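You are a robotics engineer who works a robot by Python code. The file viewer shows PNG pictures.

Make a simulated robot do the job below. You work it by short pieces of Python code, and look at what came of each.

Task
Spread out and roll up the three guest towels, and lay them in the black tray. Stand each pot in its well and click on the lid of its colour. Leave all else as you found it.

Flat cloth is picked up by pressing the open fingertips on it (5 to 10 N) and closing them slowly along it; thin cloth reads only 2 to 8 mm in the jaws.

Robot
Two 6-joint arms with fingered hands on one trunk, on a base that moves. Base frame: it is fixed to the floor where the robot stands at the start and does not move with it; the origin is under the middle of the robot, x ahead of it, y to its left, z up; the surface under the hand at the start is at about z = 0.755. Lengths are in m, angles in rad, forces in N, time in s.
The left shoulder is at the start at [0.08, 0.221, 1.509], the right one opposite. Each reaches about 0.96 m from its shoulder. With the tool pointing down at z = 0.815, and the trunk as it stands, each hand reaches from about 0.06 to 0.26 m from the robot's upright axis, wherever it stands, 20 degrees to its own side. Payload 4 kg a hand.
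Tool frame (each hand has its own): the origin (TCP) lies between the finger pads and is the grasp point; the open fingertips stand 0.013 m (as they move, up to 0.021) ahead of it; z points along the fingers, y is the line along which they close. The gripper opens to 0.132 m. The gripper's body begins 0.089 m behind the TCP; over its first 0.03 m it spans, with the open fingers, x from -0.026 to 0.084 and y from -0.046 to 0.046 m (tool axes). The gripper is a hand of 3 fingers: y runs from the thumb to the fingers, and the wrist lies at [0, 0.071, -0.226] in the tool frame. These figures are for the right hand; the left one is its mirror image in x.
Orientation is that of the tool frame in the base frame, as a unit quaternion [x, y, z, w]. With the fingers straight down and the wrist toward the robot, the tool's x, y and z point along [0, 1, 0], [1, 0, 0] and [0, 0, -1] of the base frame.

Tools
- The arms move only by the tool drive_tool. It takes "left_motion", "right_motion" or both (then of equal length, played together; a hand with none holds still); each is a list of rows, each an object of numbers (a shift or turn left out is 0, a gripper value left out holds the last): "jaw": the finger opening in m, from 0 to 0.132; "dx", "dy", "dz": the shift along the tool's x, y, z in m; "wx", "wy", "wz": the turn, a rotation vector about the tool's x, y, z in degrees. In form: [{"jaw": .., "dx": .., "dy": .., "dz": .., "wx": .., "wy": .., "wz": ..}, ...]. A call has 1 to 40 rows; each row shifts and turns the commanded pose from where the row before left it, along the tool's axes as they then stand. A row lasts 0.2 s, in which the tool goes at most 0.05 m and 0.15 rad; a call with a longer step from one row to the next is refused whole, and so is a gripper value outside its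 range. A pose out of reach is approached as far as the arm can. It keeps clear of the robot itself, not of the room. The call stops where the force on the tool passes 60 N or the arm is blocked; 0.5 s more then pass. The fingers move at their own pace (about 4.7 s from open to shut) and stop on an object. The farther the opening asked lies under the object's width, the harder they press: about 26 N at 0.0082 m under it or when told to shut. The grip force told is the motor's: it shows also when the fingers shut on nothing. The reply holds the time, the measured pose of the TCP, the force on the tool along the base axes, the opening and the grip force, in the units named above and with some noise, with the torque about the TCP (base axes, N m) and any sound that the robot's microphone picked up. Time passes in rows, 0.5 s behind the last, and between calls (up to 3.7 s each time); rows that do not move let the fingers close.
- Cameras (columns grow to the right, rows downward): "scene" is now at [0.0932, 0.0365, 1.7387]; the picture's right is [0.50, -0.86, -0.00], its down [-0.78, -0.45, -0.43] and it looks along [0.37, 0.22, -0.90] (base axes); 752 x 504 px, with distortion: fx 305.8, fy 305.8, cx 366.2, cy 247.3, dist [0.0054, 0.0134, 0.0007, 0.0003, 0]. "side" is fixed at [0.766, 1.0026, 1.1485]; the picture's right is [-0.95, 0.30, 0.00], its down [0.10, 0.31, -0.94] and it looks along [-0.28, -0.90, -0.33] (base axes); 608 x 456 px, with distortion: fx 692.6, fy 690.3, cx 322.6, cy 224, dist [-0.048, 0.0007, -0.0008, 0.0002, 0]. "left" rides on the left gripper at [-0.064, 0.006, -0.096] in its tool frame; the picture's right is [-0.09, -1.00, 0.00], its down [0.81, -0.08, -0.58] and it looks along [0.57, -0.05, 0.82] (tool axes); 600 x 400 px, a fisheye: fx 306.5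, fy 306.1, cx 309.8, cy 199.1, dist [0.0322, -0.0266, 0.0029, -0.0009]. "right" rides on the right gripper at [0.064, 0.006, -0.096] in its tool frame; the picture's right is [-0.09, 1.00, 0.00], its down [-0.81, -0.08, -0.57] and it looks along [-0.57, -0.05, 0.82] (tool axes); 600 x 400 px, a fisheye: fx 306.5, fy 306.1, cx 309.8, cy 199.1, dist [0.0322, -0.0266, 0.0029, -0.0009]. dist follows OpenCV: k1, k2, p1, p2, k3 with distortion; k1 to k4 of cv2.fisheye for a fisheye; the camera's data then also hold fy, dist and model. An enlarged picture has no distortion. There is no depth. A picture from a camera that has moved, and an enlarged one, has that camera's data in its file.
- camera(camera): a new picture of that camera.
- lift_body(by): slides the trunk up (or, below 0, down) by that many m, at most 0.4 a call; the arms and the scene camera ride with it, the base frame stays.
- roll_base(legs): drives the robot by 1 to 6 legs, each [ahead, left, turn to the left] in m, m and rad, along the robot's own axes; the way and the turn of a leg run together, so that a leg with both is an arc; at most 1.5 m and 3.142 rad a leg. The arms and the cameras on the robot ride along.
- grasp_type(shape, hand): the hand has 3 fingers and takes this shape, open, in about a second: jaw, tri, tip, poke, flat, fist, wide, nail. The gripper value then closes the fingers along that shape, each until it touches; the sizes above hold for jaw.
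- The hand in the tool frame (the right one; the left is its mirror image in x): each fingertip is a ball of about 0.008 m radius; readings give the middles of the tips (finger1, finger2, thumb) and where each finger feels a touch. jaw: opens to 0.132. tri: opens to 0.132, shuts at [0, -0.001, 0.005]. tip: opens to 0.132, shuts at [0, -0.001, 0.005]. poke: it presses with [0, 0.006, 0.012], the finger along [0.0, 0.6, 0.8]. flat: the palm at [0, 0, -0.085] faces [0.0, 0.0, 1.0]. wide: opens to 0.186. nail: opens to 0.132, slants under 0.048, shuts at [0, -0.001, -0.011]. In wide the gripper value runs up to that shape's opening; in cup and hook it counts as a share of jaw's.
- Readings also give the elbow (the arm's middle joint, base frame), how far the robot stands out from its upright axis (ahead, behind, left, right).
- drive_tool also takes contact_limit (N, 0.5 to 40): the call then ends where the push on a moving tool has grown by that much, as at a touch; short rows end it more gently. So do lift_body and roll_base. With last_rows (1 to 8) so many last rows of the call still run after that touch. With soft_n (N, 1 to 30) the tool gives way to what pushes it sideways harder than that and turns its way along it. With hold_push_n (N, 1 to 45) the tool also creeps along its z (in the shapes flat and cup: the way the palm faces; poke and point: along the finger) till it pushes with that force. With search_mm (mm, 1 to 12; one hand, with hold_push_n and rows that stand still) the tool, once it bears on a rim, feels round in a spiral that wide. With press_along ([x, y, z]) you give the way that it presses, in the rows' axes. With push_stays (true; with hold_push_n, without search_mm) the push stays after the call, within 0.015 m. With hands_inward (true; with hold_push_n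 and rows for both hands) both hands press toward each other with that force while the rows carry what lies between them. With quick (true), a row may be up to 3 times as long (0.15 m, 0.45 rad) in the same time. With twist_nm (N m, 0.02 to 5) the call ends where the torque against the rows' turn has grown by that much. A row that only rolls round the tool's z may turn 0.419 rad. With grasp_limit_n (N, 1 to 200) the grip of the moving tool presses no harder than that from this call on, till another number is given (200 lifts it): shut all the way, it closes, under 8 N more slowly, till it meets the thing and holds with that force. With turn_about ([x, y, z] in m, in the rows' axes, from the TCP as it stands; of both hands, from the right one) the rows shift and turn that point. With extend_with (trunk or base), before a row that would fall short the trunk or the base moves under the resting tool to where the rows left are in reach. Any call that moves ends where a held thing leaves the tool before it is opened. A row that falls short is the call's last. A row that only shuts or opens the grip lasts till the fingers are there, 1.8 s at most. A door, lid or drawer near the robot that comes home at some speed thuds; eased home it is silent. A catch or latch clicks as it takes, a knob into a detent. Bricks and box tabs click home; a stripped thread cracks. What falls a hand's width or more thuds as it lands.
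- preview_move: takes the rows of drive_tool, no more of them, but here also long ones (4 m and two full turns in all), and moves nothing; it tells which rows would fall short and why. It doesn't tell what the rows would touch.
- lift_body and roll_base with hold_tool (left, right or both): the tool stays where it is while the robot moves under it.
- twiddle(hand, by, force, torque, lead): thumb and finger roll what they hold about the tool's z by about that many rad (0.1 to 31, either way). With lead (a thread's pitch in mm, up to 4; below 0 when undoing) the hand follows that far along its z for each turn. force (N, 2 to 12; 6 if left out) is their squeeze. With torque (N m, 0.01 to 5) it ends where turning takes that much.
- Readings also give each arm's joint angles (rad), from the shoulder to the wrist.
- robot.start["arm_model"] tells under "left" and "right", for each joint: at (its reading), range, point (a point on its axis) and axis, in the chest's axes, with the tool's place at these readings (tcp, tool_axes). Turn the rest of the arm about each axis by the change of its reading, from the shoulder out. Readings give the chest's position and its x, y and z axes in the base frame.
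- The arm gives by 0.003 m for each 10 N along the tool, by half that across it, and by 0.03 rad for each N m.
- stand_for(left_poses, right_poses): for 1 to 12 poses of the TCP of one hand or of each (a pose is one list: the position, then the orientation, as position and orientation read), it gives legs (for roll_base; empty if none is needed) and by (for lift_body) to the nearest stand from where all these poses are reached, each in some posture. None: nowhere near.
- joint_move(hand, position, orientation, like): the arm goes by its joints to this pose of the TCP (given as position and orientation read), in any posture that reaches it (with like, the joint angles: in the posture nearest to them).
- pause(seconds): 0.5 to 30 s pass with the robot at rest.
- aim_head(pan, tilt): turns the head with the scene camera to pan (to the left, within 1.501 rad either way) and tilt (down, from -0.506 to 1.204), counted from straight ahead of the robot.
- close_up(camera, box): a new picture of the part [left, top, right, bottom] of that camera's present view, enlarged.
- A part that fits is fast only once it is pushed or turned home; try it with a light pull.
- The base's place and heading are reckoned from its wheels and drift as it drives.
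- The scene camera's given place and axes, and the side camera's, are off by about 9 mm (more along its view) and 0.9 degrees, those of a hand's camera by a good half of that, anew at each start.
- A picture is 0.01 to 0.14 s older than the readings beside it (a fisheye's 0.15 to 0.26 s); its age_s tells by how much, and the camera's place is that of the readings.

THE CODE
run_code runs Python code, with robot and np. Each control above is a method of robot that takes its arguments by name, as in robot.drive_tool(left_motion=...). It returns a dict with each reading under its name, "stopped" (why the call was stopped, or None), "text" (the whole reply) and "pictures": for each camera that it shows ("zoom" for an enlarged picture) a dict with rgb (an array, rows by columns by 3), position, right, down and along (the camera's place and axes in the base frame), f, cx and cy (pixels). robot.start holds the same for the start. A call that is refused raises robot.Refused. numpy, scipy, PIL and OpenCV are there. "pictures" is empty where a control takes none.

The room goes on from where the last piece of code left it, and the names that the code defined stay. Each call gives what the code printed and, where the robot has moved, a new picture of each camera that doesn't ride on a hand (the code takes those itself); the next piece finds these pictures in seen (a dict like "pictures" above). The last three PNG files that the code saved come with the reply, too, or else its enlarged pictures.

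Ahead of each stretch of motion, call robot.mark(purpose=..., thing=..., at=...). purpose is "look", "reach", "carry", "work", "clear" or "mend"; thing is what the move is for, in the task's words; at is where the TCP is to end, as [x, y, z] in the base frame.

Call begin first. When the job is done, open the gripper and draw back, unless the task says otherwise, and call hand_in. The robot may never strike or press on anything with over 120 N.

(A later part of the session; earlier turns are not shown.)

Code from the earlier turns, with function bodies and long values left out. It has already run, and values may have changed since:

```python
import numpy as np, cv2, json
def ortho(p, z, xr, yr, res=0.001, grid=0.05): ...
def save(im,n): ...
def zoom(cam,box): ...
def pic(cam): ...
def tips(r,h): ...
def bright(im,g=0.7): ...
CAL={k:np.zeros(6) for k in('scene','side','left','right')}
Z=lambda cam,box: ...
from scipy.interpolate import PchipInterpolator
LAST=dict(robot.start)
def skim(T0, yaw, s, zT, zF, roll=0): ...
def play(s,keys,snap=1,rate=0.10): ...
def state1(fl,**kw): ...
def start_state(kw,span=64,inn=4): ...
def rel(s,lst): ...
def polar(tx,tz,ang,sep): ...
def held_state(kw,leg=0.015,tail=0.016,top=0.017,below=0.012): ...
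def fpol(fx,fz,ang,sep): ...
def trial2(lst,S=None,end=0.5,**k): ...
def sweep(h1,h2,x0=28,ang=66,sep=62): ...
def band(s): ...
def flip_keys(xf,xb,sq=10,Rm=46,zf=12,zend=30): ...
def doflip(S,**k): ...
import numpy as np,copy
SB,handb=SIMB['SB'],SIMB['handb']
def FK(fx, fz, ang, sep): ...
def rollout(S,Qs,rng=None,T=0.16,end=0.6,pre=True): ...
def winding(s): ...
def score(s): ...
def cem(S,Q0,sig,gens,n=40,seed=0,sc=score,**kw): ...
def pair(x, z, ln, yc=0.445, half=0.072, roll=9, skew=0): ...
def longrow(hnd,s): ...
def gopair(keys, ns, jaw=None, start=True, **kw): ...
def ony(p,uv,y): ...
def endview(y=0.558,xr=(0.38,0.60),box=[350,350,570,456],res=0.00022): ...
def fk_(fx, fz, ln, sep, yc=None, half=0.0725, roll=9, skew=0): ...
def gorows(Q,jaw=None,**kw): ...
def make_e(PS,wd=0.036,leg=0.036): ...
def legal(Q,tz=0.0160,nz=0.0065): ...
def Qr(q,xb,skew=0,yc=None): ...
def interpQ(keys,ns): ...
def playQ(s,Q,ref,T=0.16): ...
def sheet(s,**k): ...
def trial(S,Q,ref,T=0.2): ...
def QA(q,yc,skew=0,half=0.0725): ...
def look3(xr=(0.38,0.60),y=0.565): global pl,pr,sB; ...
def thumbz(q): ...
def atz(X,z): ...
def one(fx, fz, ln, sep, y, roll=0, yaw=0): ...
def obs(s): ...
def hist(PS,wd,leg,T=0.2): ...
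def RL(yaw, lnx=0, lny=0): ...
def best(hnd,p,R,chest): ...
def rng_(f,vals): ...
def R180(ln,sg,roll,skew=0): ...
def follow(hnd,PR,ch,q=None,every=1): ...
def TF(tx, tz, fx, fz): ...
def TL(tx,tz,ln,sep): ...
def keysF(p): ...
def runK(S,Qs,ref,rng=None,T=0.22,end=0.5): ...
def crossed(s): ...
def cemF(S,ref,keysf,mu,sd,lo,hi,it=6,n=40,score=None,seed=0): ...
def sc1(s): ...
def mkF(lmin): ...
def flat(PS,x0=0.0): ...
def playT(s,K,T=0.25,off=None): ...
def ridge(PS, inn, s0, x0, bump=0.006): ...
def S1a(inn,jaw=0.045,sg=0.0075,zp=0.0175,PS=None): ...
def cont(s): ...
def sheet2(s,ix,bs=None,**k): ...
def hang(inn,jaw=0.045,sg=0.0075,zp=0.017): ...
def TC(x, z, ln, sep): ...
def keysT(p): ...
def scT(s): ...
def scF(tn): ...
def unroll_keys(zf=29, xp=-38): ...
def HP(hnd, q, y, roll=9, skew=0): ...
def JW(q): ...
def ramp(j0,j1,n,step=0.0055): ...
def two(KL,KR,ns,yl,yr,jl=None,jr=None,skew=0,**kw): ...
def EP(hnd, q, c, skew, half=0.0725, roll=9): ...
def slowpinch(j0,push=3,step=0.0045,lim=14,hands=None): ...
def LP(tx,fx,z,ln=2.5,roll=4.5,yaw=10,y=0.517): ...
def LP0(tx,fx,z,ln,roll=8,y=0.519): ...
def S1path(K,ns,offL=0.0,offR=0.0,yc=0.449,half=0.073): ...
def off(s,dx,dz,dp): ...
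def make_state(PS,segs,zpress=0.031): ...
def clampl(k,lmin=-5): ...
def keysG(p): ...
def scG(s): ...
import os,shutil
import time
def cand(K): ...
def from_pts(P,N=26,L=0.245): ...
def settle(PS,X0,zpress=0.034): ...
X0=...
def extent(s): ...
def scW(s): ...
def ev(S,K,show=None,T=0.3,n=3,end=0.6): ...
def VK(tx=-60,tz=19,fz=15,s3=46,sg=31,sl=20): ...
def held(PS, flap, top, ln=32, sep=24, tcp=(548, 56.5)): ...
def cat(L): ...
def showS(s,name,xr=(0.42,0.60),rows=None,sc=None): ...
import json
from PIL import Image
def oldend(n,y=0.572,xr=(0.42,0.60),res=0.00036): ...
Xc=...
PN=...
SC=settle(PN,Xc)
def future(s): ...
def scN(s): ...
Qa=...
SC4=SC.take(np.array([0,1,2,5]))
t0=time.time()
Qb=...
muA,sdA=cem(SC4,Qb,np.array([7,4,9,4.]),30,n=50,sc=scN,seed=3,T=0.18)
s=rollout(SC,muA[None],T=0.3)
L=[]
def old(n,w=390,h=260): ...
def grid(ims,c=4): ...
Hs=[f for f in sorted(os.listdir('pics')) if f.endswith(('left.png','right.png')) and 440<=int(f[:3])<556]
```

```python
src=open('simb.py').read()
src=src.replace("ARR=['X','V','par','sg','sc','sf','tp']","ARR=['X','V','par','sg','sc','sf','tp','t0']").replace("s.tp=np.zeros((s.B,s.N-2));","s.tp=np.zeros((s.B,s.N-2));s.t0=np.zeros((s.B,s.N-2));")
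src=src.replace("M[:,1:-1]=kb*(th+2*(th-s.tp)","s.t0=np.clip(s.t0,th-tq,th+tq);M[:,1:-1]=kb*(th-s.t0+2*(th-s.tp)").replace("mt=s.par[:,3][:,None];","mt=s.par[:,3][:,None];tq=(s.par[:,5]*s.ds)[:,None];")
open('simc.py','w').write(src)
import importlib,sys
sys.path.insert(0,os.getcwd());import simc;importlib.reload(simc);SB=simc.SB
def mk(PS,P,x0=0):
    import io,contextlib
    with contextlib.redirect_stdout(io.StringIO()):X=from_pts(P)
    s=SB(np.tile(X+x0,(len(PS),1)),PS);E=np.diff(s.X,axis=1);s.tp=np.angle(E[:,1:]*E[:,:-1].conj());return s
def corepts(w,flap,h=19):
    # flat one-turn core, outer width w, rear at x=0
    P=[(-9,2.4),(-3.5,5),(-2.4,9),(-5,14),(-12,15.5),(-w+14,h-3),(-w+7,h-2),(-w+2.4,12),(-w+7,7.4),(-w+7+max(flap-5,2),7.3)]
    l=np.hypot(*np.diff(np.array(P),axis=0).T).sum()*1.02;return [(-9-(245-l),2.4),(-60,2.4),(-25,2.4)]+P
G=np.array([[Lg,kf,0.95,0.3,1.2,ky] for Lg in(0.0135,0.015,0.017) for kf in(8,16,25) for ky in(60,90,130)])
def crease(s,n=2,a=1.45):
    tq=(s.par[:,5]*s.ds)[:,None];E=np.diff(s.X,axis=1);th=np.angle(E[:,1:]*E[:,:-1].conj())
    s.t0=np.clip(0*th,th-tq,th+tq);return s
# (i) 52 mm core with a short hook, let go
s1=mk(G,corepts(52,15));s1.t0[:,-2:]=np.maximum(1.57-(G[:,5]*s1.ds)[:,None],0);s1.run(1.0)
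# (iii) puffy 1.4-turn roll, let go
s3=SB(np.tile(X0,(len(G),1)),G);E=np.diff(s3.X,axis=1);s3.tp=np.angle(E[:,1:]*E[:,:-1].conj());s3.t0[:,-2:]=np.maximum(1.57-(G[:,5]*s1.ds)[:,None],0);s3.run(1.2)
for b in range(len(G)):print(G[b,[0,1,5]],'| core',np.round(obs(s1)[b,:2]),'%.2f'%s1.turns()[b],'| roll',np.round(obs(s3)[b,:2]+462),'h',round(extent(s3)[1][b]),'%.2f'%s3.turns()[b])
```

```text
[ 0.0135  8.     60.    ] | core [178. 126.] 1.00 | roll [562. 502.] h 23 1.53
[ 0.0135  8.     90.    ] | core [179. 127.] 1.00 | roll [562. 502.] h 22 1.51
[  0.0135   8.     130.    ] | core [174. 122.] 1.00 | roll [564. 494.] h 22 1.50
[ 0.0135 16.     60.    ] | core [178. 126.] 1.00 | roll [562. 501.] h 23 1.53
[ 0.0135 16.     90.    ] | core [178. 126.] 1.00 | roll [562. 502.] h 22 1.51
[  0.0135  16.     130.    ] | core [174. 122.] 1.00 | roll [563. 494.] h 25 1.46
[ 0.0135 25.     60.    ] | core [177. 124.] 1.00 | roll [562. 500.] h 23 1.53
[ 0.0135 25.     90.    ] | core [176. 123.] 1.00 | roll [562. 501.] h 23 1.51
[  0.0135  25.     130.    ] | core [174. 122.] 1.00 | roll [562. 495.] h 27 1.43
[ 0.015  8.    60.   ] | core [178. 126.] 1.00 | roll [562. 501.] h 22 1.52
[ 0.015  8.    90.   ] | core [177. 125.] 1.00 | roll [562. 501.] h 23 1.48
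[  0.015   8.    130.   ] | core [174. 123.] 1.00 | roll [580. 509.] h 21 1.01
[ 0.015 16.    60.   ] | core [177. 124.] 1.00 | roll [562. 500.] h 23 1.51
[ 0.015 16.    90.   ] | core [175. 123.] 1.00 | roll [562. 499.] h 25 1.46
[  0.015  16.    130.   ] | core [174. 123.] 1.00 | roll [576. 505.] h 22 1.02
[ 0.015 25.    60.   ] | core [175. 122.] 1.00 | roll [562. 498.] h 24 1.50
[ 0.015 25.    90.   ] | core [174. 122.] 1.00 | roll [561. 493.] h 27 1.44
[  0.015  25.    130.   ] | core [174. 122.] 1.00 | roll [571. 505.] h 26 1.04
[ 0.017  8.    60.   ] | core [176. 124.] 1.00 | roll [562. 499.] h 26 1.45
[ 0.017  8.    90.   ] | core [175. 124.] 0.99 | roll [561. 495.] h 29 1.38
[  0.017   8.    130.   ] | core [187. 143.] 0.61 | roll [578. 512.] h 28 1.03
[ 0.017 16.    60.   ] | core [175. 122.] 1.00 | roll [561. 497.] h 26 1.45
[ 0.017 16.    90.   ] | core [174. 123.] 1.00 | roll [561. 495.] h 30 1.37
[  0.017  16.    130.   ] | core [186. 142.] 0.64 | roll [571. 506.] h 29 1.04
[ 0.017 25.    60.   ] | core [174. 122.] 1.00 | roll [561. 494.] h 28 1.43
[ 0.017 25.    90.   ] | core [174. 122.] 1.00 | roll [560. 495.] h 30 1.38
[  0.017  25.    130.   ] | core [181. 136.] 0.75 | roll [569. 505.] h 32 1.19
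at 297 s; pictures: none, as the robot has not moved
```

```python
PN=np.array([[0.015,12,0.9,0.3,1.2,130],[0.0145,20,1.1,0.28,1.2,135],[0.0155,16,0.75,0.33,1.05,120],[0.014,10,1.2,0.3,1.3,140]])
def core(w,flap,PS=None):
    PS=PN if PS is None else PS
    s=mk(PS,corepts(w,flap));k=int(np.argmax(np.abs(s.tp[0,-5:])));s.t0[:,-5+k]=0.35;s.t0[:,-5+min(k+1,4)]=0.3
    n=s.B;xc=s.X.real.max()-0.018
    s.run(0.3,capf=lambda f:(np.full((n,1),xc-0.001+0.022j),np.full((n,1),xc+0.001+0.022j)));s.frames=[];s.sf[:]=0;return s
def legal(Q,tz=0.0125,nz=0.0036):
    Q=Q.copy();Q[...,2]=np.clip(Q[...,2],0,54);Q[...,3]=np.clip(Q[...,3],20,110);Q[...,1]=np.maximum(Q[...,1],13)
    for it in range(4):
        k=FK(*np.moveaxis(Q,-1,0));a,b=handb(k.reshape(-1,4))
        low=np.minimum(np.minimum(a[:,2].imag-0.017,b[:,2].imag-tz),np.minimum(a[:,4].imag,b[:,4].imag)-nz-0.0015).reshape(Q.shape[:-1])*1e3
        Q[...,2]-=np.degrees(np.maximum(-low,0)/Q[...,3])
    Q[...,1]+=np.maximum(-Q[...,2],0)/57*Q[...,3];Q[...,2]=np.maximum(Q[...,2],0)
    return Q
def roll2(S,Qs,rng=None,T=0.18,end=0.0,T0=0.06):
    n=len(Qs);m=S.B;s=S.take(np.tile(np.arange(m),n));Q=np.repeat(legal(Qs),m,0)
    q=Q[:,:1].copy();q[...,1]+=22;Q=np.concatenate([q,Q],1)
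    if end:q=Q[:,-1:].copy();q[...,1]+=35;Q=np.concatenate([Q,q],1)
    Q[...,0]+=(s.X.real.max(1)*1e3+2.4)[:,None]
    if rng is not None:Q[...,0]+=rng.normal(0,2.5,(len(Q),1));Q[...,1]+=rng.normal(0,0.7,(len(Q),1))
    x0=s.X[:,0].real.copy();s.play(FK(*np.moveaxis(Q,-1,0)),[T0]+[T]*(Q.shape[1]-2))
    if end:s.run(end)
    s.slide=s.X[:,0].real-x0;return s
C1=cat([core(42,15),core(46,28)]);print(np.round(obs(C1)),np.round(C1.turns(),2),np.round(future(C1),2))
Qc=cand([TF(-92,12,14,13),TF(-92,12,2,14),TF(-92,12,-8,24),TF(-92,12,-22,32),TF(-92,12,-38,34),TF(-92,12,-54,30),TF(-92,12,-66,26)])
s=roll2(C1,Qc[None],T=0.3);print(np.round(legal(Qc)).tolist());print(np.round(future(s),2),np.round(s.turns(),2));showS(s,'m1.png',xr=(0.06,0.22),rows=[0,1,4,6])
```

```text
[[180. 147.  -0.]
 [180. 147.  -0.]
 [180. 147.  -0.]
 [180. 147.  -0.]
 [168. 118.  -1.]
 [168. 118.  -1.]
 [168. 118.  -1.]
 [168. 118.  -1.]] [1.11 1.12 1.11 1.12 1.   1.   1.   0.99] [[  2.78   2.77   2.77   2.78   2.47   2.47   2.47   2.68]
 [ 80.8   81.09  80.76  80.81  79.15  79.11  79.19  65.08]
 [159.56 159.44 159.34 159.27 138.95 138.93 139.   134.67]
 [ -0.34  -0.3   -0.32  -0.29  -0.63  -0.64  -0.62  -0.71]]
[[14.0, 13.0, 1.0, 106.0], [2.0, 14.0, 1.0, 94.0], [-8.0, 24.0, 8.0, 85.0], [-22.0, 32.0, 14.0, 73.0], [-38.0, 34.0, 20.0, 58.0], [-54.0, 30.0, 22.0, 42.0], [-66.0, 26.0, 23.0, 30.0]]
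[[  2.7    2.72   2.71   2.73   2.48   2.48   2.49   2.68]
 [ 89.28  87.21  81.13  86.55  79.64  79.37  80.18  66.46]
 [117.53 117.05 152.48 117.23 138.75 138.76 138.7  134.42]
 [ -0.86  -0.91  -0.32  -0.71  -0.56  -0.6   -0.47  -0.52]] [1.57 1.58 1.12 1.58 1.02 1.01 1.03 1.03]
at 297 s; pictures: m1.png
```

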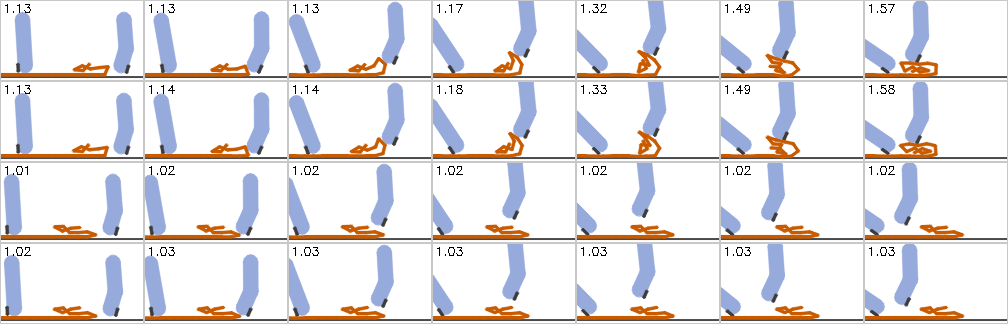

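```python
def core(w,flap,PS=None):
    PS=PN if PS is None else PS
    s=mk(PS,corepts(w,flap));k=int(np.argmax(np.abs(s.tp[0,-5:])));s.t0[:,-5+k]=0.35;s.t0[:,-5+min(k+1,4)]=0.3
    n=s.B;xc=s.X.real.max()-0.02;z=lambda f:0.028-0.004*min(1,2*f)
    s.run(0.4,capf=lambda f:(np.full((n,1),xc-0.001+1j*z(f)),np.full((n,1),xc+0.001+1j*z(f))));s.frames=[];s.sf[:]=0;return s
C1=cat([core(43,15),core(47,28)]);print(np.round(obs(C1)).tolist(),np.round(C1.turns(),2),np.round(future(C1),2),crossed(C1))
Qc=cand([TF(-92,12,14,13),TF(-92,12,-2,14),TF(-92,12,-14,22),TF(-92,12,-28,30),TF(-92,12,-44,33),TF(-92,12,-58,31),TF(-92,12,-68,28)])
s=roll2(C1,Qc[None],T=0.3);print(np.round(future(s),2),np.round(s.turns(),2));showS(s,'m1.png',xr=(0.04,0.20))
```

```text
[[183.0, 139.0, 0.0], [183.0, 139.0, 0.0], [183.0, 139.0, 0.0], [183.0, 139.0, 0.0], [167.0, 117.0, -0.0], [167.0, 117.0, -0.0], [167.0, 117.0, -0.0], [167.0, 117.0, -0.0]] [1. 1. 1. 1. 1. 1. 1. 1.] [[  2.58   2.58   2.58   2.58   2.26   2.26   2.26   2.26]
 [ 87.15  87.14  87.19  87.17  98.11  97.96  98.04  98.14]
 [161.09 161.15 161.14 161.1  142.05 141.96 142.03 142.09]
 [  0.    -0.01   0.    -0.     0.     0.     0.     0.  ]] [False False False False False False False False]
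[[  2.66   2.67   2.66   2.66   2.46   2.39   2.42   2.46]
 [ 88.53  88.93  88.25  89.6   96.79  97.61  97.31  97.72]
 [117.38 119.38 118.77 119.18 104.92 100.17 103.28 105.59]
 [ -0.12   0.     0.     0.    -0.14  -0.38  -0.26  -0.21]] [1.53 1.52 1.51 1.52 1.52 1.5  1.5  1.52]
at 297 s; pictures: m1.png
```

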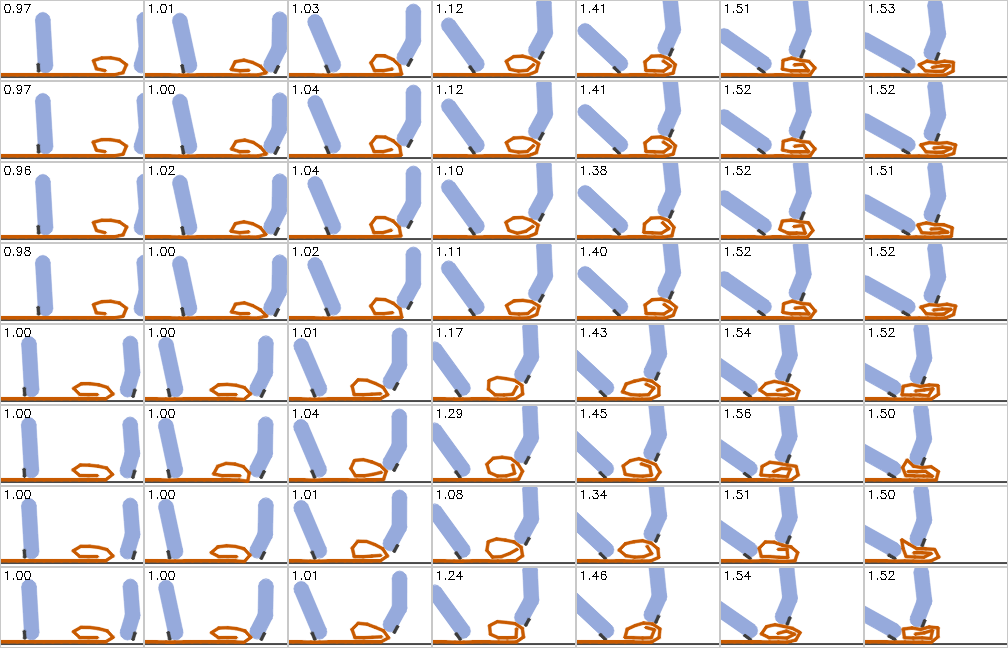

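```python
SC=mk(PN,[(0,2.4),(50,2.4),(108,2.4),(116,4),(119,9),(114,14),(102,13),(88,15),(68,21),(58,20),(54,14),(58,8.5),(70,7.3),(104,7.3)]);SC.run(0.4);SC.frames=[]
def cem2(S,Q0,sig,gens,sc,n=50,seed=0,**kw):
    rng=np.random.default_rng(seed);mu=np.array(Q0,float);sd=np.ones_like(mu)*sig;log=[]
    for g in range(gens):
        z=rng.normal(size=(n,)+mu.shape);z=(z+np.roll(z,1,1))/1.414;Qs=legal(mu+sd*z);Qs[0]=legal(mu)
        s=roll2(S,Qs,rng,**kw);r=sc(s).reshape(n,-1);J=0.7*r.mean(1)+0.3*r.min(1)-0.0002*np.abs(np.diff(Qs,2,axis=1)).sum((1,2))
        o=np.argsort(-J)[:n//5];w=np.log(len(o)+.5)-np.log(np.arange(len(o))+1);w/=w.sum()
        new=np.tensordot(w,Qs[o],1);sd=np.sqrt(0.85*sd**2+0.15*np.tensordot(w,(Qs[o]-mu)**2,1));mu=new;log.append((round(J[0],2),round(J[o[0]],2)))
    print(np.array(log)[::max(1,gens//10)].T);return legal(mu),sd
def scP(s):
    f,per,rem,neg=future(s);tn=s.turns()
    return np.nan_to_num(np.where(tn>0.85,f,f-1)+0.2*neg-crossed(s)*1.0-3*np.maximum(abs(s.slide)-0.03,0),nan=-1)
t0=time.time()
Qd=cand([TF(-80,12,14,13),TF(-80,12,-4,14),TF(-80,12,-18,22),TF(-80,12,-32,32),TF(-80,12,-46,40),TF(-80,12,-54,38),TF(-80,12,-58,34),TF(-80,12,-60,30)])
muB,sdB=cem2(SC,Qd,np.array([7,4,7,6.]),40,scP,seed=3);print(time.time()-t0);print(np.round(muB).tolist())
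s=roll2(SC,muB[None],T=0.3,end=0.5);print(np.round(future(s),2),np.round(s.turns(),2));showS(s,'m1.png',xr=(-0.02,0.15))
```

```text
[[1.41 1.65 1.34 1.69 1.63 1.67 1.69 1.72 1.7  1.93]
 [1.59 1.65 1.63 1.69 1.78 1.73 1.94 1.9  1.91 1.93]]
127.81798124313354
[[5.0, 15.0, 1.0, 92.0], [-16.0, 13.0, 0.0, 71.0], [-6.0, 14.0, 0.0, 67.0], [-33.0, 28.0, 6.0, 51.0], [-60.0, 30.0, 19.0, 42.0], [-50.0, 38.0, 31.0, 33.0], [-63.0, 35.0, 3.0, 35.0], [-71.0, 31.0, 2.0, 45.0]]
[[  1.97   1.98   1.61   1.98]
 [130.1  130.8  137.91 129.56]
 [ 65.68  64.94  85.4   65.57]
 [  0.     0.     0.     0.  ]] [1.52 1.53 1.06 1.53]
at 297 s; pictures: m1.png
```

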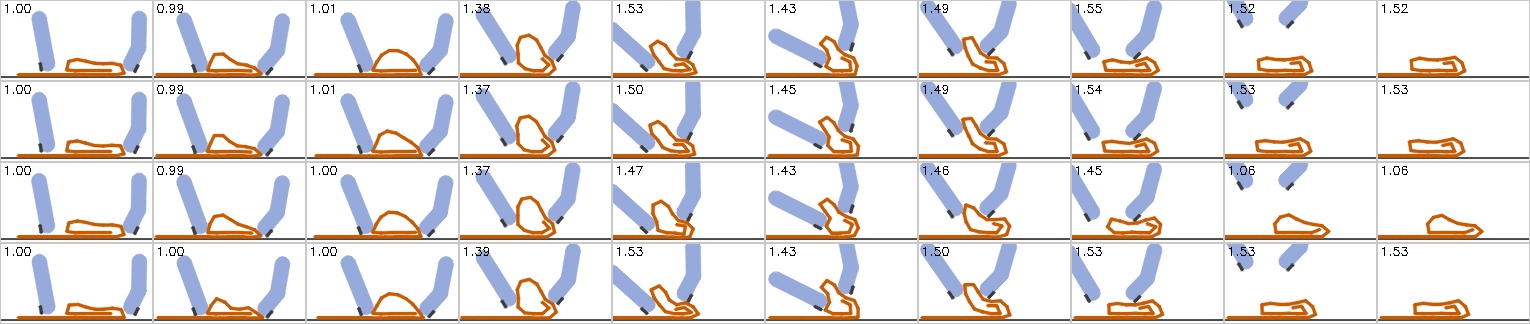

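```python
def held(PS,flap,top,ln=36,sep=25,tcp=(548,58)):
    N=26;ds=245/25;l=np.radians(ln);d=np.sin(l)-1j*np.cos(l);n=np.cos(l)+1j*np.sin(l);c=tcp[0]+1j*tcp[1]+4.5*d
    cr=c-top*d
    P=[cr+flap*d-2.4*n,cr+6*d-3.0*n,cr+1*d,cr+6*d+3.0*n,c+2.4*n,c+8*d+2.4*n]
    q=P[-1];P+=[q+4-14j,q.real+2+0.45j*q.imag,q.real-8+6j,q.real-25+2.4j,q.real-60+2.4j,q.real-260+2.4j]
    P=np.array(P);u=np.r_[0,np.cumsum(abs(np.diff(P)))];cs=PchipInterpolator(u,np.c_[P.real,P.imag],axis=0);q=cs(np.linspace(0,u[-1],2000))@np.array([1,1j])
    X=[q[0]];i=0
    for k in range(N-1):
        while abs(q[i]-X[-1])<ds:i+=1
        X.append(X[-1]+(q[i]-X[-1])/abs(q[i]-X[-1])*ds)
    s=SB(np.tile(np.array(X[::-1])/1e3,(len(PS),1)),PS);E=np.diff(s.X,axis=1);s.tp=np.angle(E[:,1:]*E[:,:-1].conj())
    k=TC(tcp[0],tcp[1],ln,sep);playQ(s,[k,k],np.zeros(s.B),0.4);s.frames=[];return s
H=cat([held(PN[[0,2]],25,17),held(PN[[1,3]],32,24),held(PN[[0,1]],22,19)])
print(np.round(H.turns(),2),np.round(H.t0[:,-5:],2))
def roll3(S,Qs,rng=None,T=0.18,end=0.0,k0=TC(548,58,36,25)):
    n=len(Qs);m=S.B;s=S.take(np.tile(np.arange(m),n));Q=np.repeat(legal(Qs),m,0)
    if rng is not None:Q[...,0]+=rng.normal(0,2,(len(Q),1));Q[...,1]+=rng.normal(0,0.7,(len(Q),1))
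    Q=np.concatenate([np.tile(np.array(k0),(len(Q),1,1)),Q],1)
    if end:q=Q[:,-1:].copy();q[...,1]+=35;Q=np.concatenate([Q,q],1)
    x0=s.X[:,0].real.copy();s.play(FK(*np.moveaxis(Q,-1,0)),T)
    if end:s.run(end)
    s.slide=s.X[:,0].real-x0;return s
def fut2(s):
    f,per,rem,neg=future(s);used=245-rem;return used/(per-15*np.maximum(used/per-1,0))+rem/(per+20),per,used/per,neg
Qe=cand([TC(565,45,50,25),TC(568,33,54,25),TL(568,18,54,25),TL(558,17,40,27),TF(535,15,574,28),TF(495,12,570,27),TF(495,12,550,29),TF(495,12,530,28)])
s=roll3(H,Qe[None],T=0.3,end=0.5);print(np.round(fut2(s),2),np.round(s.turns(),2));showS(s,'m1.png',xr=(0.46,0.62))
```

```text
[0.83 0.83 0.83 0.83 0.84 0.84] [[0.   0.   0.   1.51 0.  ]
 [0.   0.   0.   1.6  0.  ]
 [0.   0.   0.99 0.   0.  ]
 [0.   0.   0.92 0.   0.  ]
 [0.   0.   0.   1.44 0.  ]
 [0.   0.   0.   1.39 0.  ]]
[[ 4.31  3.13  2.3   2.24  3.02  2.81]
 [39.22 65.24 93.35 96.36 66.45 73.29]
 [ 0.51  1.05  0.78  0.77  0.81  0.87]
 [ 0.    0.   -0.11 -0.13  0.    0.  ]] [0.27 1.   0.51 0.5  0.66 0.65]
at 297 s; pictures: m1.png
```

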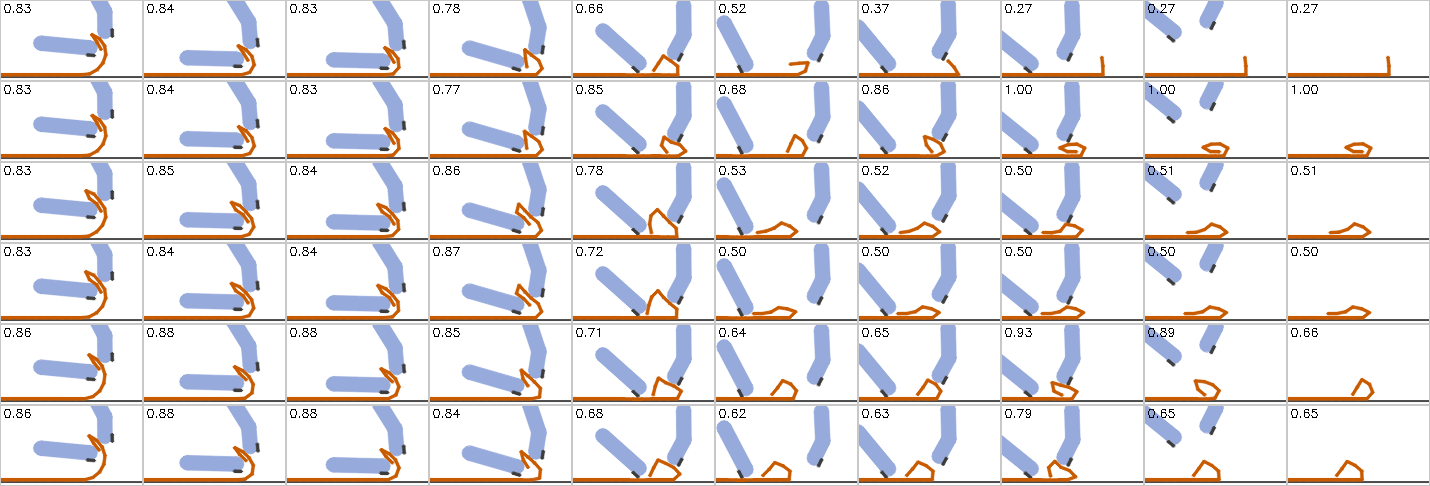

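```python
def scU(s):
    f,per,ph,neg=fut2(s);tn=s.turns()
    return np.nan_to_num(np.where(tn>0.93,np.minimum(f,2.55)+0.5*np.minimum(ph,1.35),tn)+0.2*neg-crossed(s)*0.7-3*np.maximum(abs(s.slide)-0.03,0),nan=-1)
def cem3(S,Q0,sig,gens,sc,fn,n=40,seed=0,**kw):
    rng=np.random.default_rng(seed);mu=np.array(Q0,float);sd=np.ones_like(mu)*sig;log=[]
    for g in range(gens):
        z=rng.normal(size=(n,)+mu.shape);z=(z+np.roll(z,1,1))/1.414;Qs=legal(mu+sd*z);Qs[0]=legal(mu)
        s=fn(S,Qs,rng,**kw);r=sc(s).reshape(n,-1);J=0.85*r.mean(1)+0.15*r.min(1)-0.0004*np.abs(np.diff(Qs,2,axis=1)).sum((1,2))
        o=np.argsort(-J)[:n//5];w=np.log(len(o)+.5)-np.log(np.arange(len(o))+1);w/=w.sum()
        new=np.tensordot(w,Qs[o],1);sd=np.sqrt(0.85*sd**2+0.15*np.tensordot(w,(Qs[o]-mu)**2,1));mu=new;log.append((round(J[0],2),round(J[o[0]],2)))
    print(np.array(log)[::max(1,gens//10)].T);return legal(mu),sd
H=cat([held(PN[[0,2]],25,19),held(PN[[1,3]],32,26),held(PN[[0,1]],24,24),held(PN[[2,3]],34,30)])
t0=time.time()
Qe=cand([TC(565,42,52,25),TL(558,18,54,25),TL(543,17,48,26),TF(522,15,548,31),TF(490,12,546,28),TF(490,12,532,29),TF(490,12,518,28)])
muT,sdT=cem3(H,Qe,np.array([5,3,6,4.]),35,scU,roll3,seed=3,end=0.4);print(time.time()-t0);print(np.round(muT).tolist())
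s=roll3(H,muT[None],T=0.35,end=0.6);print(np.round(fut2(s),2),np.round(s.turns(),2));showS(s,'m1.png',xr=(0.46,0.62))
```

```text
[[0.43 2.7  2.74 2.78 2.95 2.75 2.93 3.04 3.03 3.01 3.02 2.29]
 [1.56 2.7  2.8  2.88 3.02 3.01 3.04 3.04 3.03 3.04 3.04 3.06]]
188.14196705818176
[[586.0, 34.0, 36.0, 23.0], [596.0, 24.0, 16.0, 27.0], [607.0, 19.0, 3.0, 36.0], [601.0, 25.0, 2.0, 43.0], [573.0, 31.0, 3.0, 52.0], [548.0, 30.0, 6.0, 41.0], [524.0, 19.0, 3.0, 33.0]]
[[ 3.19  3.17  2.69  2.65  2.97  3.06  2.46  2.71]
 [63.74 64.11 80.12 81.62 71.88 70.02 91.53 80.63]
 [ 1.05  1.04  1.11  1.12  1.18  1.23  1.22  1.18]
 [ 0.    0.    0.    0.    0.    0.    0.    0.  ]] [1.   0.99 1.03 1.01 1.   1.   1.   1.  ]
at 297 s; pictures: m1.png
```

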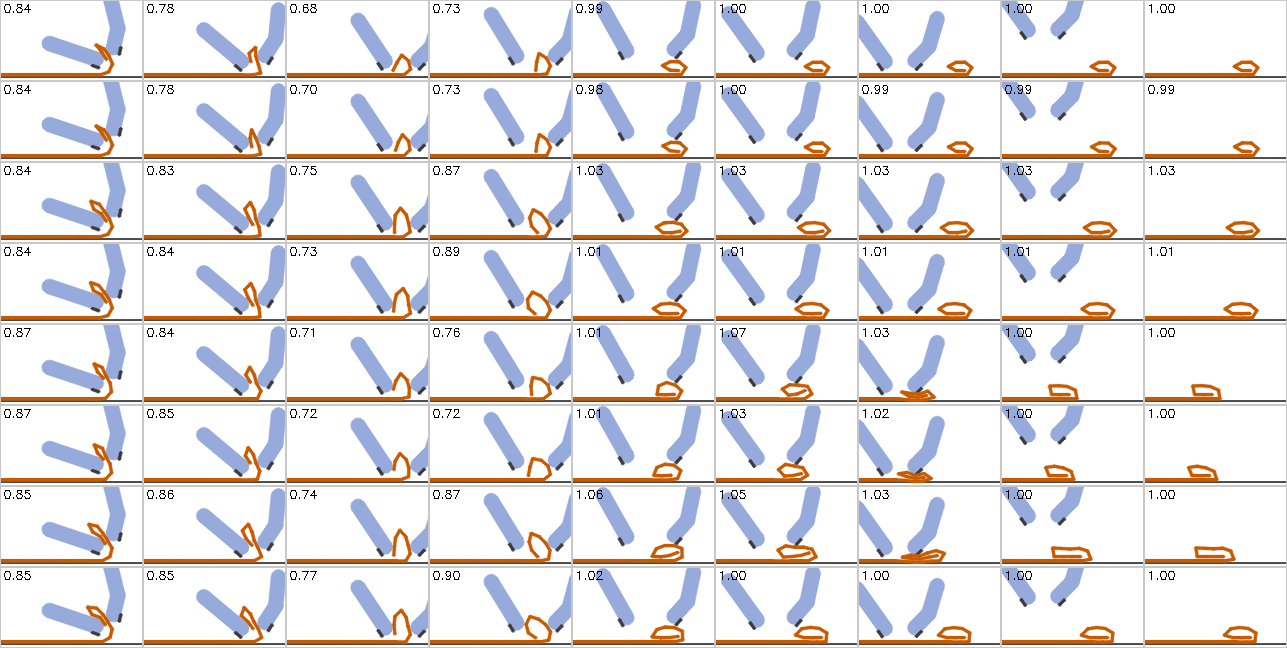

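```python
PW=PN.copy();PW[:,5]=[190,230,170,260]
H=cat([held(PN[[0]],25,19),held(PW[[1,2]],30,26),held(PN[[3]],32,26),held(PW[[0]],24,24),held(PN[[1]],20,26),held(PW[[3]],36,30),held(PN[[2]],34,30)])
print(np.round(H.turns(),2),np.round(H.t0.sum(1),2))
t0=time.time()
Qe=cand([(586,34,36,24),(596,22,14,26),(598,16,3,31),(592,25,8,36),(578,33,14,48),(562,32,14,58),(548,29,12,60)])
muT,sdT=cem3(H,Qe,np.array([4,3,5,4.]),45,scU,roll3,seed=4,end=0.4,T=0.2);print(time.time()-t0);print(np.round(muT).tolist())
s=roll3(H,muT[None],T=0.4,end=0.6);print(np.round(fut2(s),2),np.round(s.turns(),2));showS(s,'m1.png',xr=(0.48,0.64))
```

```text
[0.85 0.86 0.85 0.85 0.88 0.83 0.84 0.85] [1.46 0.   0.58 0.89 0.4  1.2  0.   1.12]
[[1.5  2.33 2.99 2.34 2.93 2.87 2.34 2.98 3.03 3.01 2.98 2.95]
 [2.   2.92 2.99 2.93 2.99 2.97 2.99 3.   3.03 3.02 3.03 3.03]]
253.73843836784363
[[584.0, 30.0, 22.0, 21.0], [596.0, 20.0, 5.0, 22.0], [610.0, 18.0, 3.0, 38.0], [611.0, 21.0, 5.0, 48.0], [588.0, 28.0, 5.0, 47.0], [566.0, 29.0, 5.0, 54.0], [545.0, 24.0, 9.0, 32.0]]
[[ 3.24  2.45  2.46  2.69  2.56  3.07  2.6   2.45]
 [62.27 89.55 91.23 80.05 84.45 67.67 84.24 90.46]
 [ 1.04  1.09  1.2   1.11  1.05  1.09  1.15  1.12]
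 [ 0.    0.    0.    0.    0.    0.    0.    0.  ]] [1.01 1.02 1.01 1.02 1.   1.   1.02 1.  ]
at 297 s; pictures: m1.png
```

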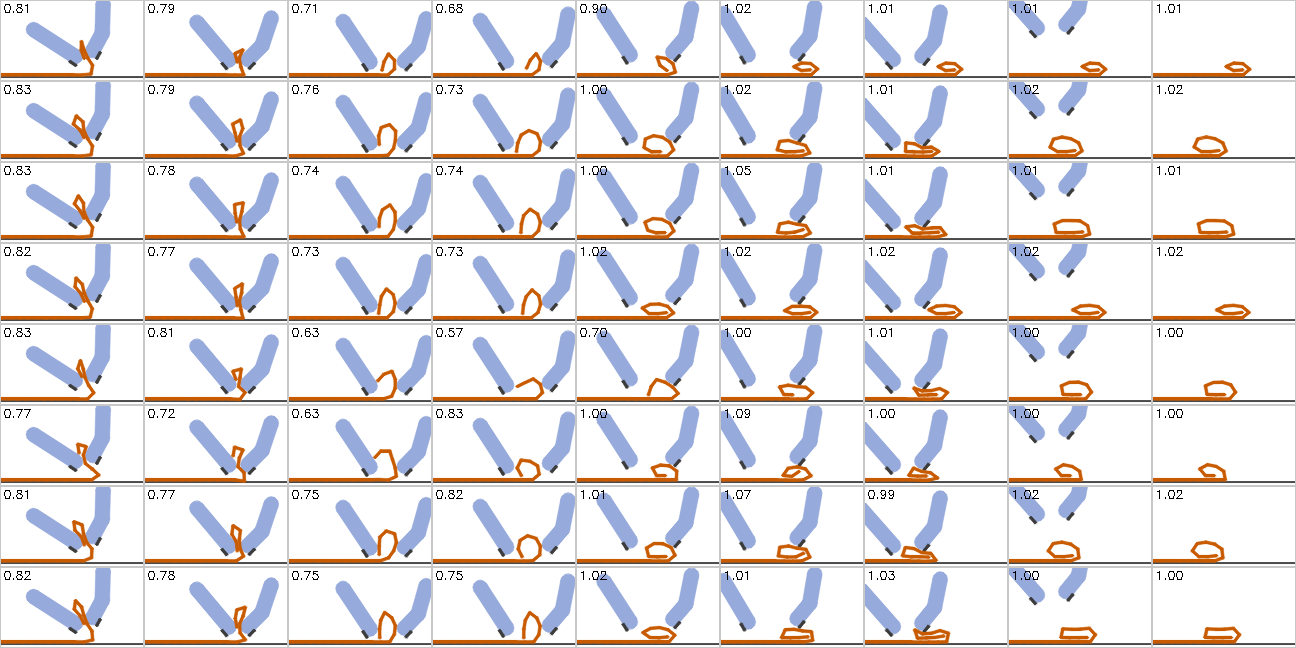

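```python
sB=Z('scene',[345,235,460,335])
save(ortho(sB,0.759,(0.40,0.60),(0.30,0.60),0.0003,0.02),'o1.png')
pl=pic('left');pr=pic('right')
print(pl.keys(),CAL.keys())
save(np.hstack([ortho(pl,0.7603,(0.42,0.60),(0.44,0.60),0.0003,0.02),ortho(pr,0.7603,(0.42,0.60),(0.30,0.46),0.0003,0.02)]),'h1.png')
```

```text
dict_keys(['position', 'right', 'down', 'along', 'f', 'cx', 'cy', 'fy', 'dist', 'model', 'age_s', 'rgb']) dict_keys(['scene', 'side', 'left', 'right'])
at 297 s; pictures: o1.png, h1.png
```

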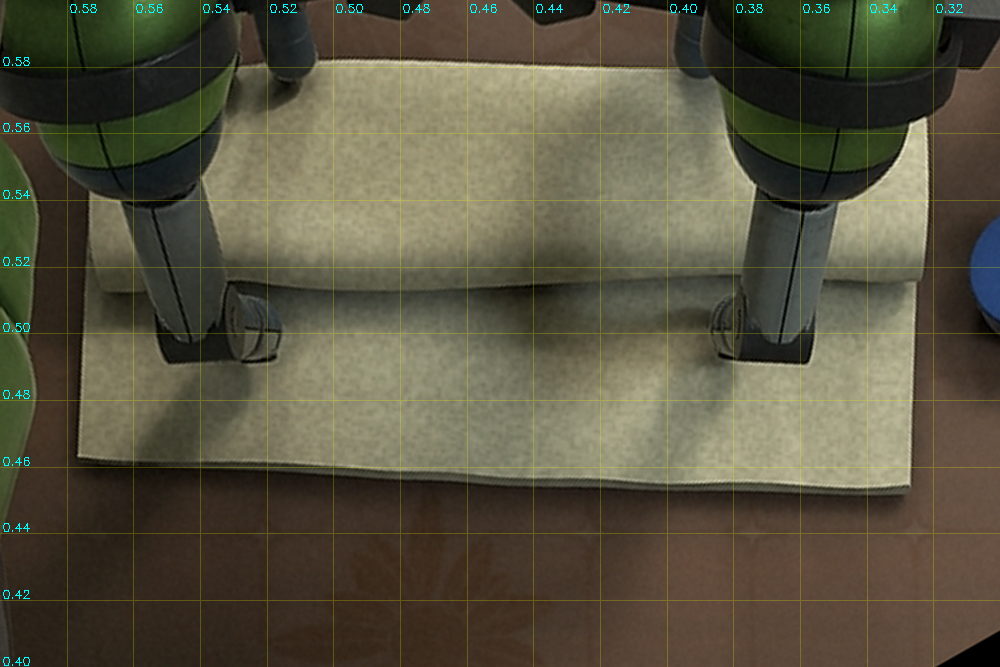

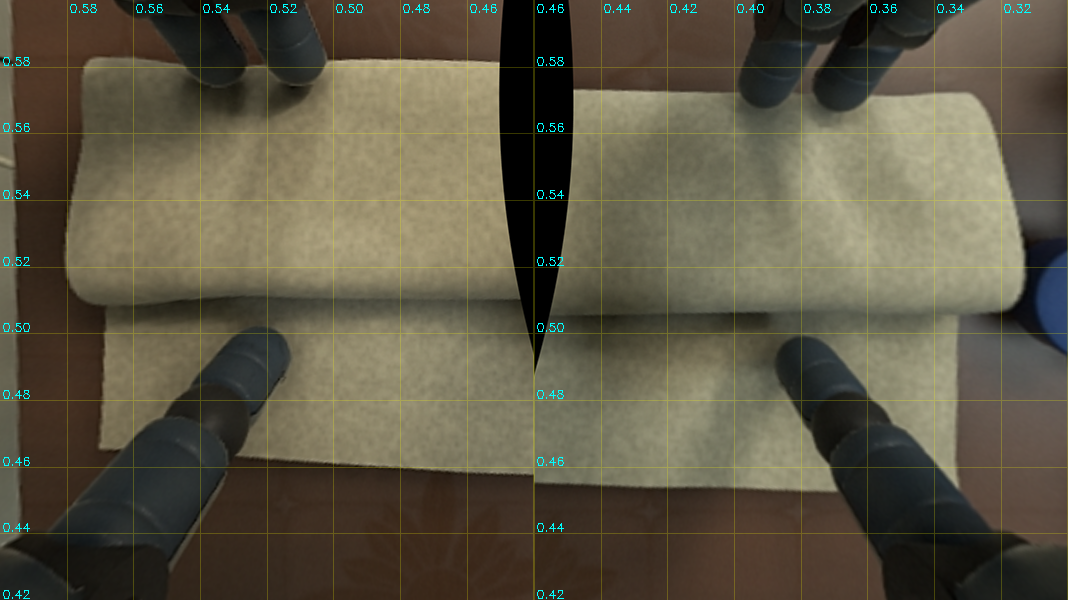

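```python
robot.mark(purpose='mend',thing='beige guest towel',at=[0.497,0.45,0.777])
def sh(K,d):return [(q[0]+d,)+tuple(q[1:]) for q in K]
k0=TF(496,19,577,20)
K=[TF(492,36,557,41),TF(473,33,512,38),TF(469,14.6,501,19.5),TF(469,14,536,19.5)]
two([k0]+K,[k0]+[K[0]]+sh(K[1:],-6),[3,4,3,7],0.5235,0.3785)
look3((0.42,0.62),0.574)
print(tips(LAST,'left'),tips(LAST,'right'))
```

```text
t 301.3 stopped None
  left [0.5021 0.5235 0.7767] [-0.1 -4.8 -9.2] jaw 0.0567 grip 8.2 F [0.0, -0.8, -0.5]
  right [0.496  0.3783 0.7773] [ 0.1 -4.4  9.1] jaw 0.0508 grip 0.1 F [-0.3, 0.0, 0.6]
[[0.5354 0.5106 0.7761]
 [0.5363 0.5342 0.7728]
 [0.4619 0.5228 0.7687]] [[0.529  0.391  0.7762]
 [0.5308 0.3671 0.7729]
 [0.4623 0.3788 0.7703]]
at 302 s; pictures: scene, side, e1.png, h1.png, o1.png
```

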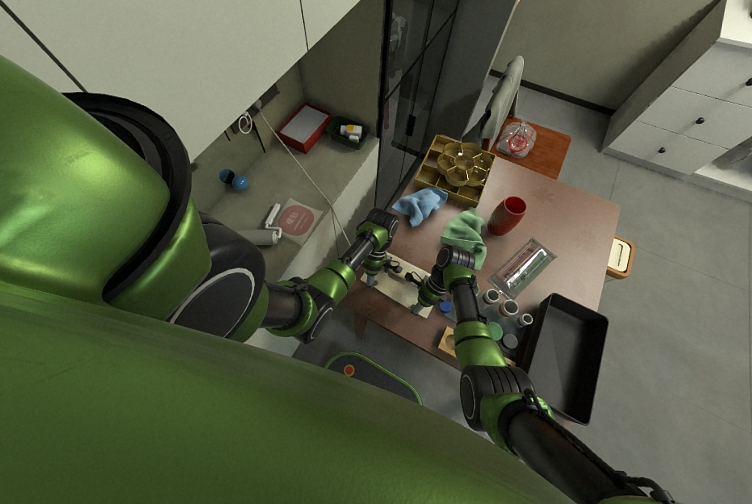

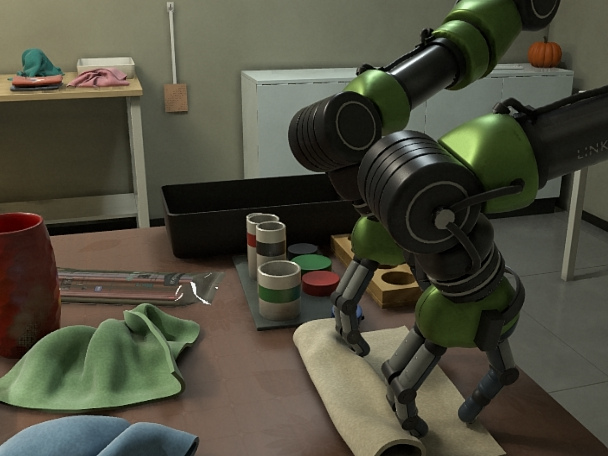

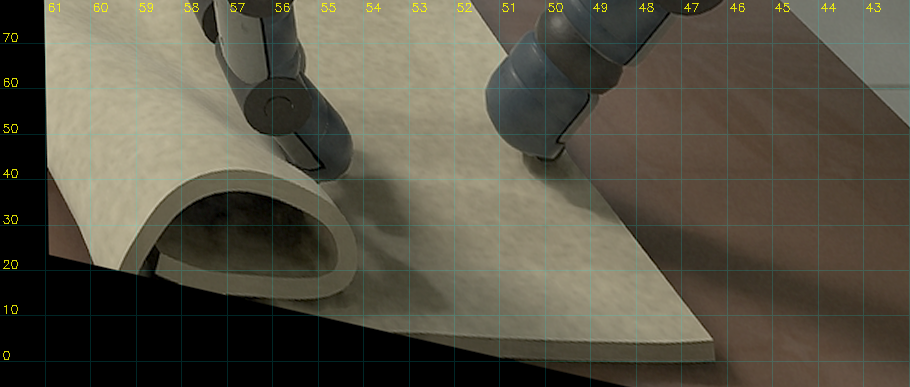

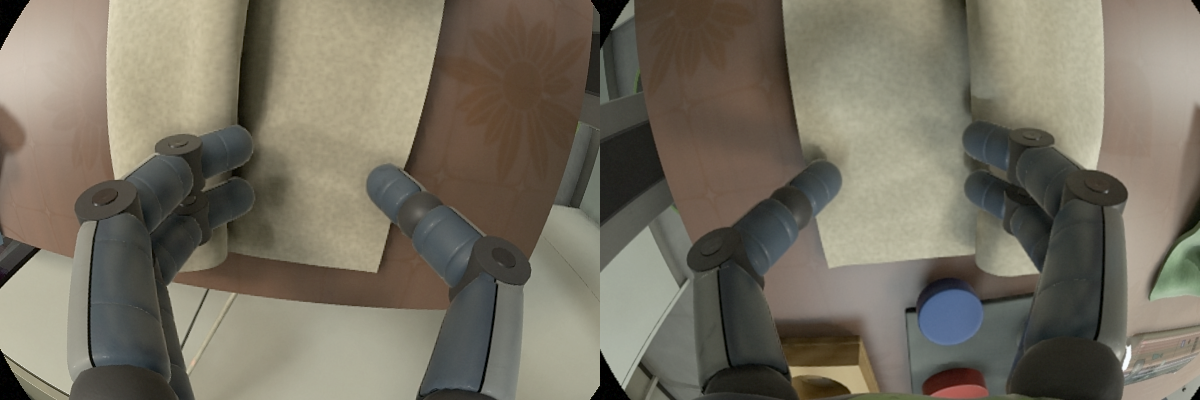

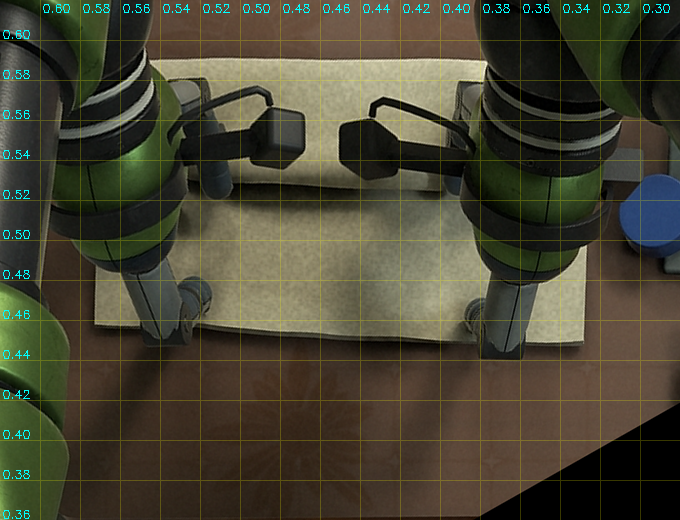

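```python
a=zoom('left',[150,80,450,280]);b=zoom('right',[150,80,450,280])
save(np.hstack([bright(a['rgb']),bright(b['rgb'])]),'h1.png')
save(bright(Z('side',[330,310,520,456])['rgb']),'e1.png')
print({k:v for k,v in LAST.items() if 'touch' in k or 'feel' in k})
print(LAST['text'][:1500])
```

```text
{'left_touch': [None, None, [0.0057, -0.0197, 0.0141]]}
t: 301.3
left_position: [0.5021, 0.5235, 0.7767]
left_orientation: [0.707, 0.701, -0.027, 0.086]
left_ft_force: [0.0, -0.8, -0.5]
left_torque: [0.1, 0.02, -0.02]
left_grip_width: 0.0567
left_finger_force: 8.2
left_shape: jaw
left_fingertips: [[-0.0121, 0.0332, 0.0054], [0.0117, 0.0337, 0.0049], [0.0, -0.0407, 0.0047]]
left_joint angles: [-0.049, 0.112, 0.0, 1.194, 0.161, -1.913, -0.003]
left_elbow: [0.232, 0.576, 1.133]
right_position: [0.496, 0.3783, 0.7773]
right_orientation: [0.702, 0.707, 0.083, -0.029]
right_ft_force: [-0.3, 0.0, 0.6]
right_torque: [-0.01, -0.04, 0.0]
right_grip_width: 0.0508
right_finger_force: 0.1
right_shape: jaw
right_fingertips: [[0.0119, 0.0328, 0.0056], [-0.0122, 0.0343, 0.0052], [-0.0002, -0.0341, 0.0044]]
right_joint angles: [-0.48, 0.258, 0.0, 0.998, 0.389, -1.761, 0.386]
right_elbow: [0.268, 0.199, 1.148]
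left joints allow a turn about the tool's z of: [2.967, -2.967]
right joints allow a turn about the tool's z of: [2.443, -3.491]
trunk travel left (down, up): [-0.753, 0.087]
robot x, y, heading: [0.0703, 0.36, -0.009]
stands out: [0.54, 0.29, 0.3, 0.32]
chest position: [0.075, 0.361, 1.5008]
chest axes: [[1.0, -0.0069, -0.0023], [0.0069, 1.0, -0.0005], [0.0023, 0.0005, 1.0]]
head pan, tilt: [0.527, 1.121]
at 302 s; pictures: h1.png, e1.png
```

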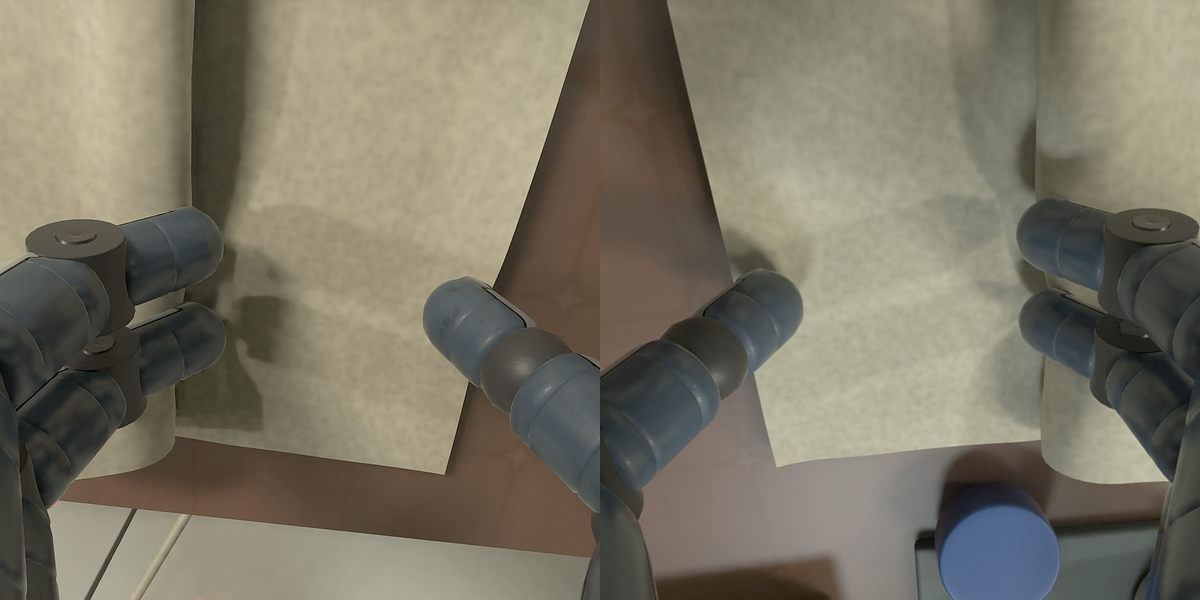

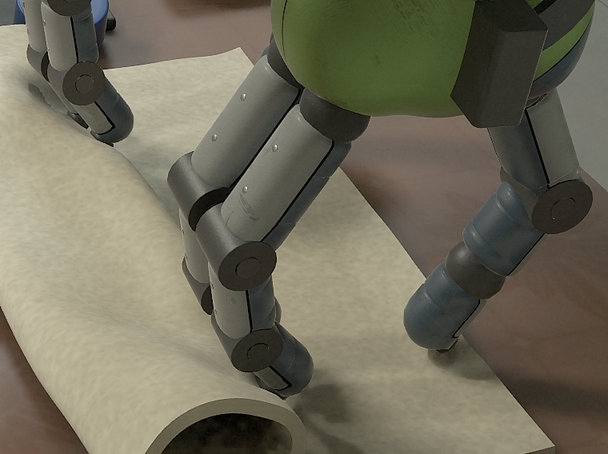

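```python
robot.mark(purpose='reach',thing='beige guest towel',at=[0.486,0.45,0.7725])
K=[TF(469,14,536,19.5),TF(462,18,531,20),TF(450,16,526,18),TF(449,10.6,526,16)]
two(K,[sh(K[:1],-6)[0]]+sh(K[1:],-7),[2,2,2],0.5235,0.3785)
print({k:v for k,v in LAST.items() if 'touch' in k});print(tips(LAST,'left'),tips(LAST,'right'))
def hands2(box=[150,60,450,300]):
    a=zoom('left',box);b=zoom('right',box);save(np.hstack([bright(a['rgb']),bright(b['rgb'])]),'h1.png')
hands2();save(bright(Z('side',[330,310,540,456])['rgb']),'e1.png')
```

```text
t 303.7 stopped None
  left [0.4873 0.5233 0.7728] [-0.1 -3.9 -8.8] jaw 0.0598 grip 0.1 F [0.5, -0.9, 1.6]
  right [0.4798 0.3787 0.7733] [ 0.1 -4.3  8.8] jaw 0.0598 grip 0.1 F [0.7, -0.1, 0.6]
{'left_touch': [None, None, [0.0058, -0.0419, 0.0139]]}
[[0.5252 0.511  0.7725]
 [0.526  0.5344 0.7691]
 [0.4483 0.5229 0.766 ]] [[0.5184 0.3916 0.7735]
 [0.518  0.3679 0.7699]
 [0.4412 0.3792 0.7667]]
at 304 s; pictures: scene, side, h1.png, e1.png
```

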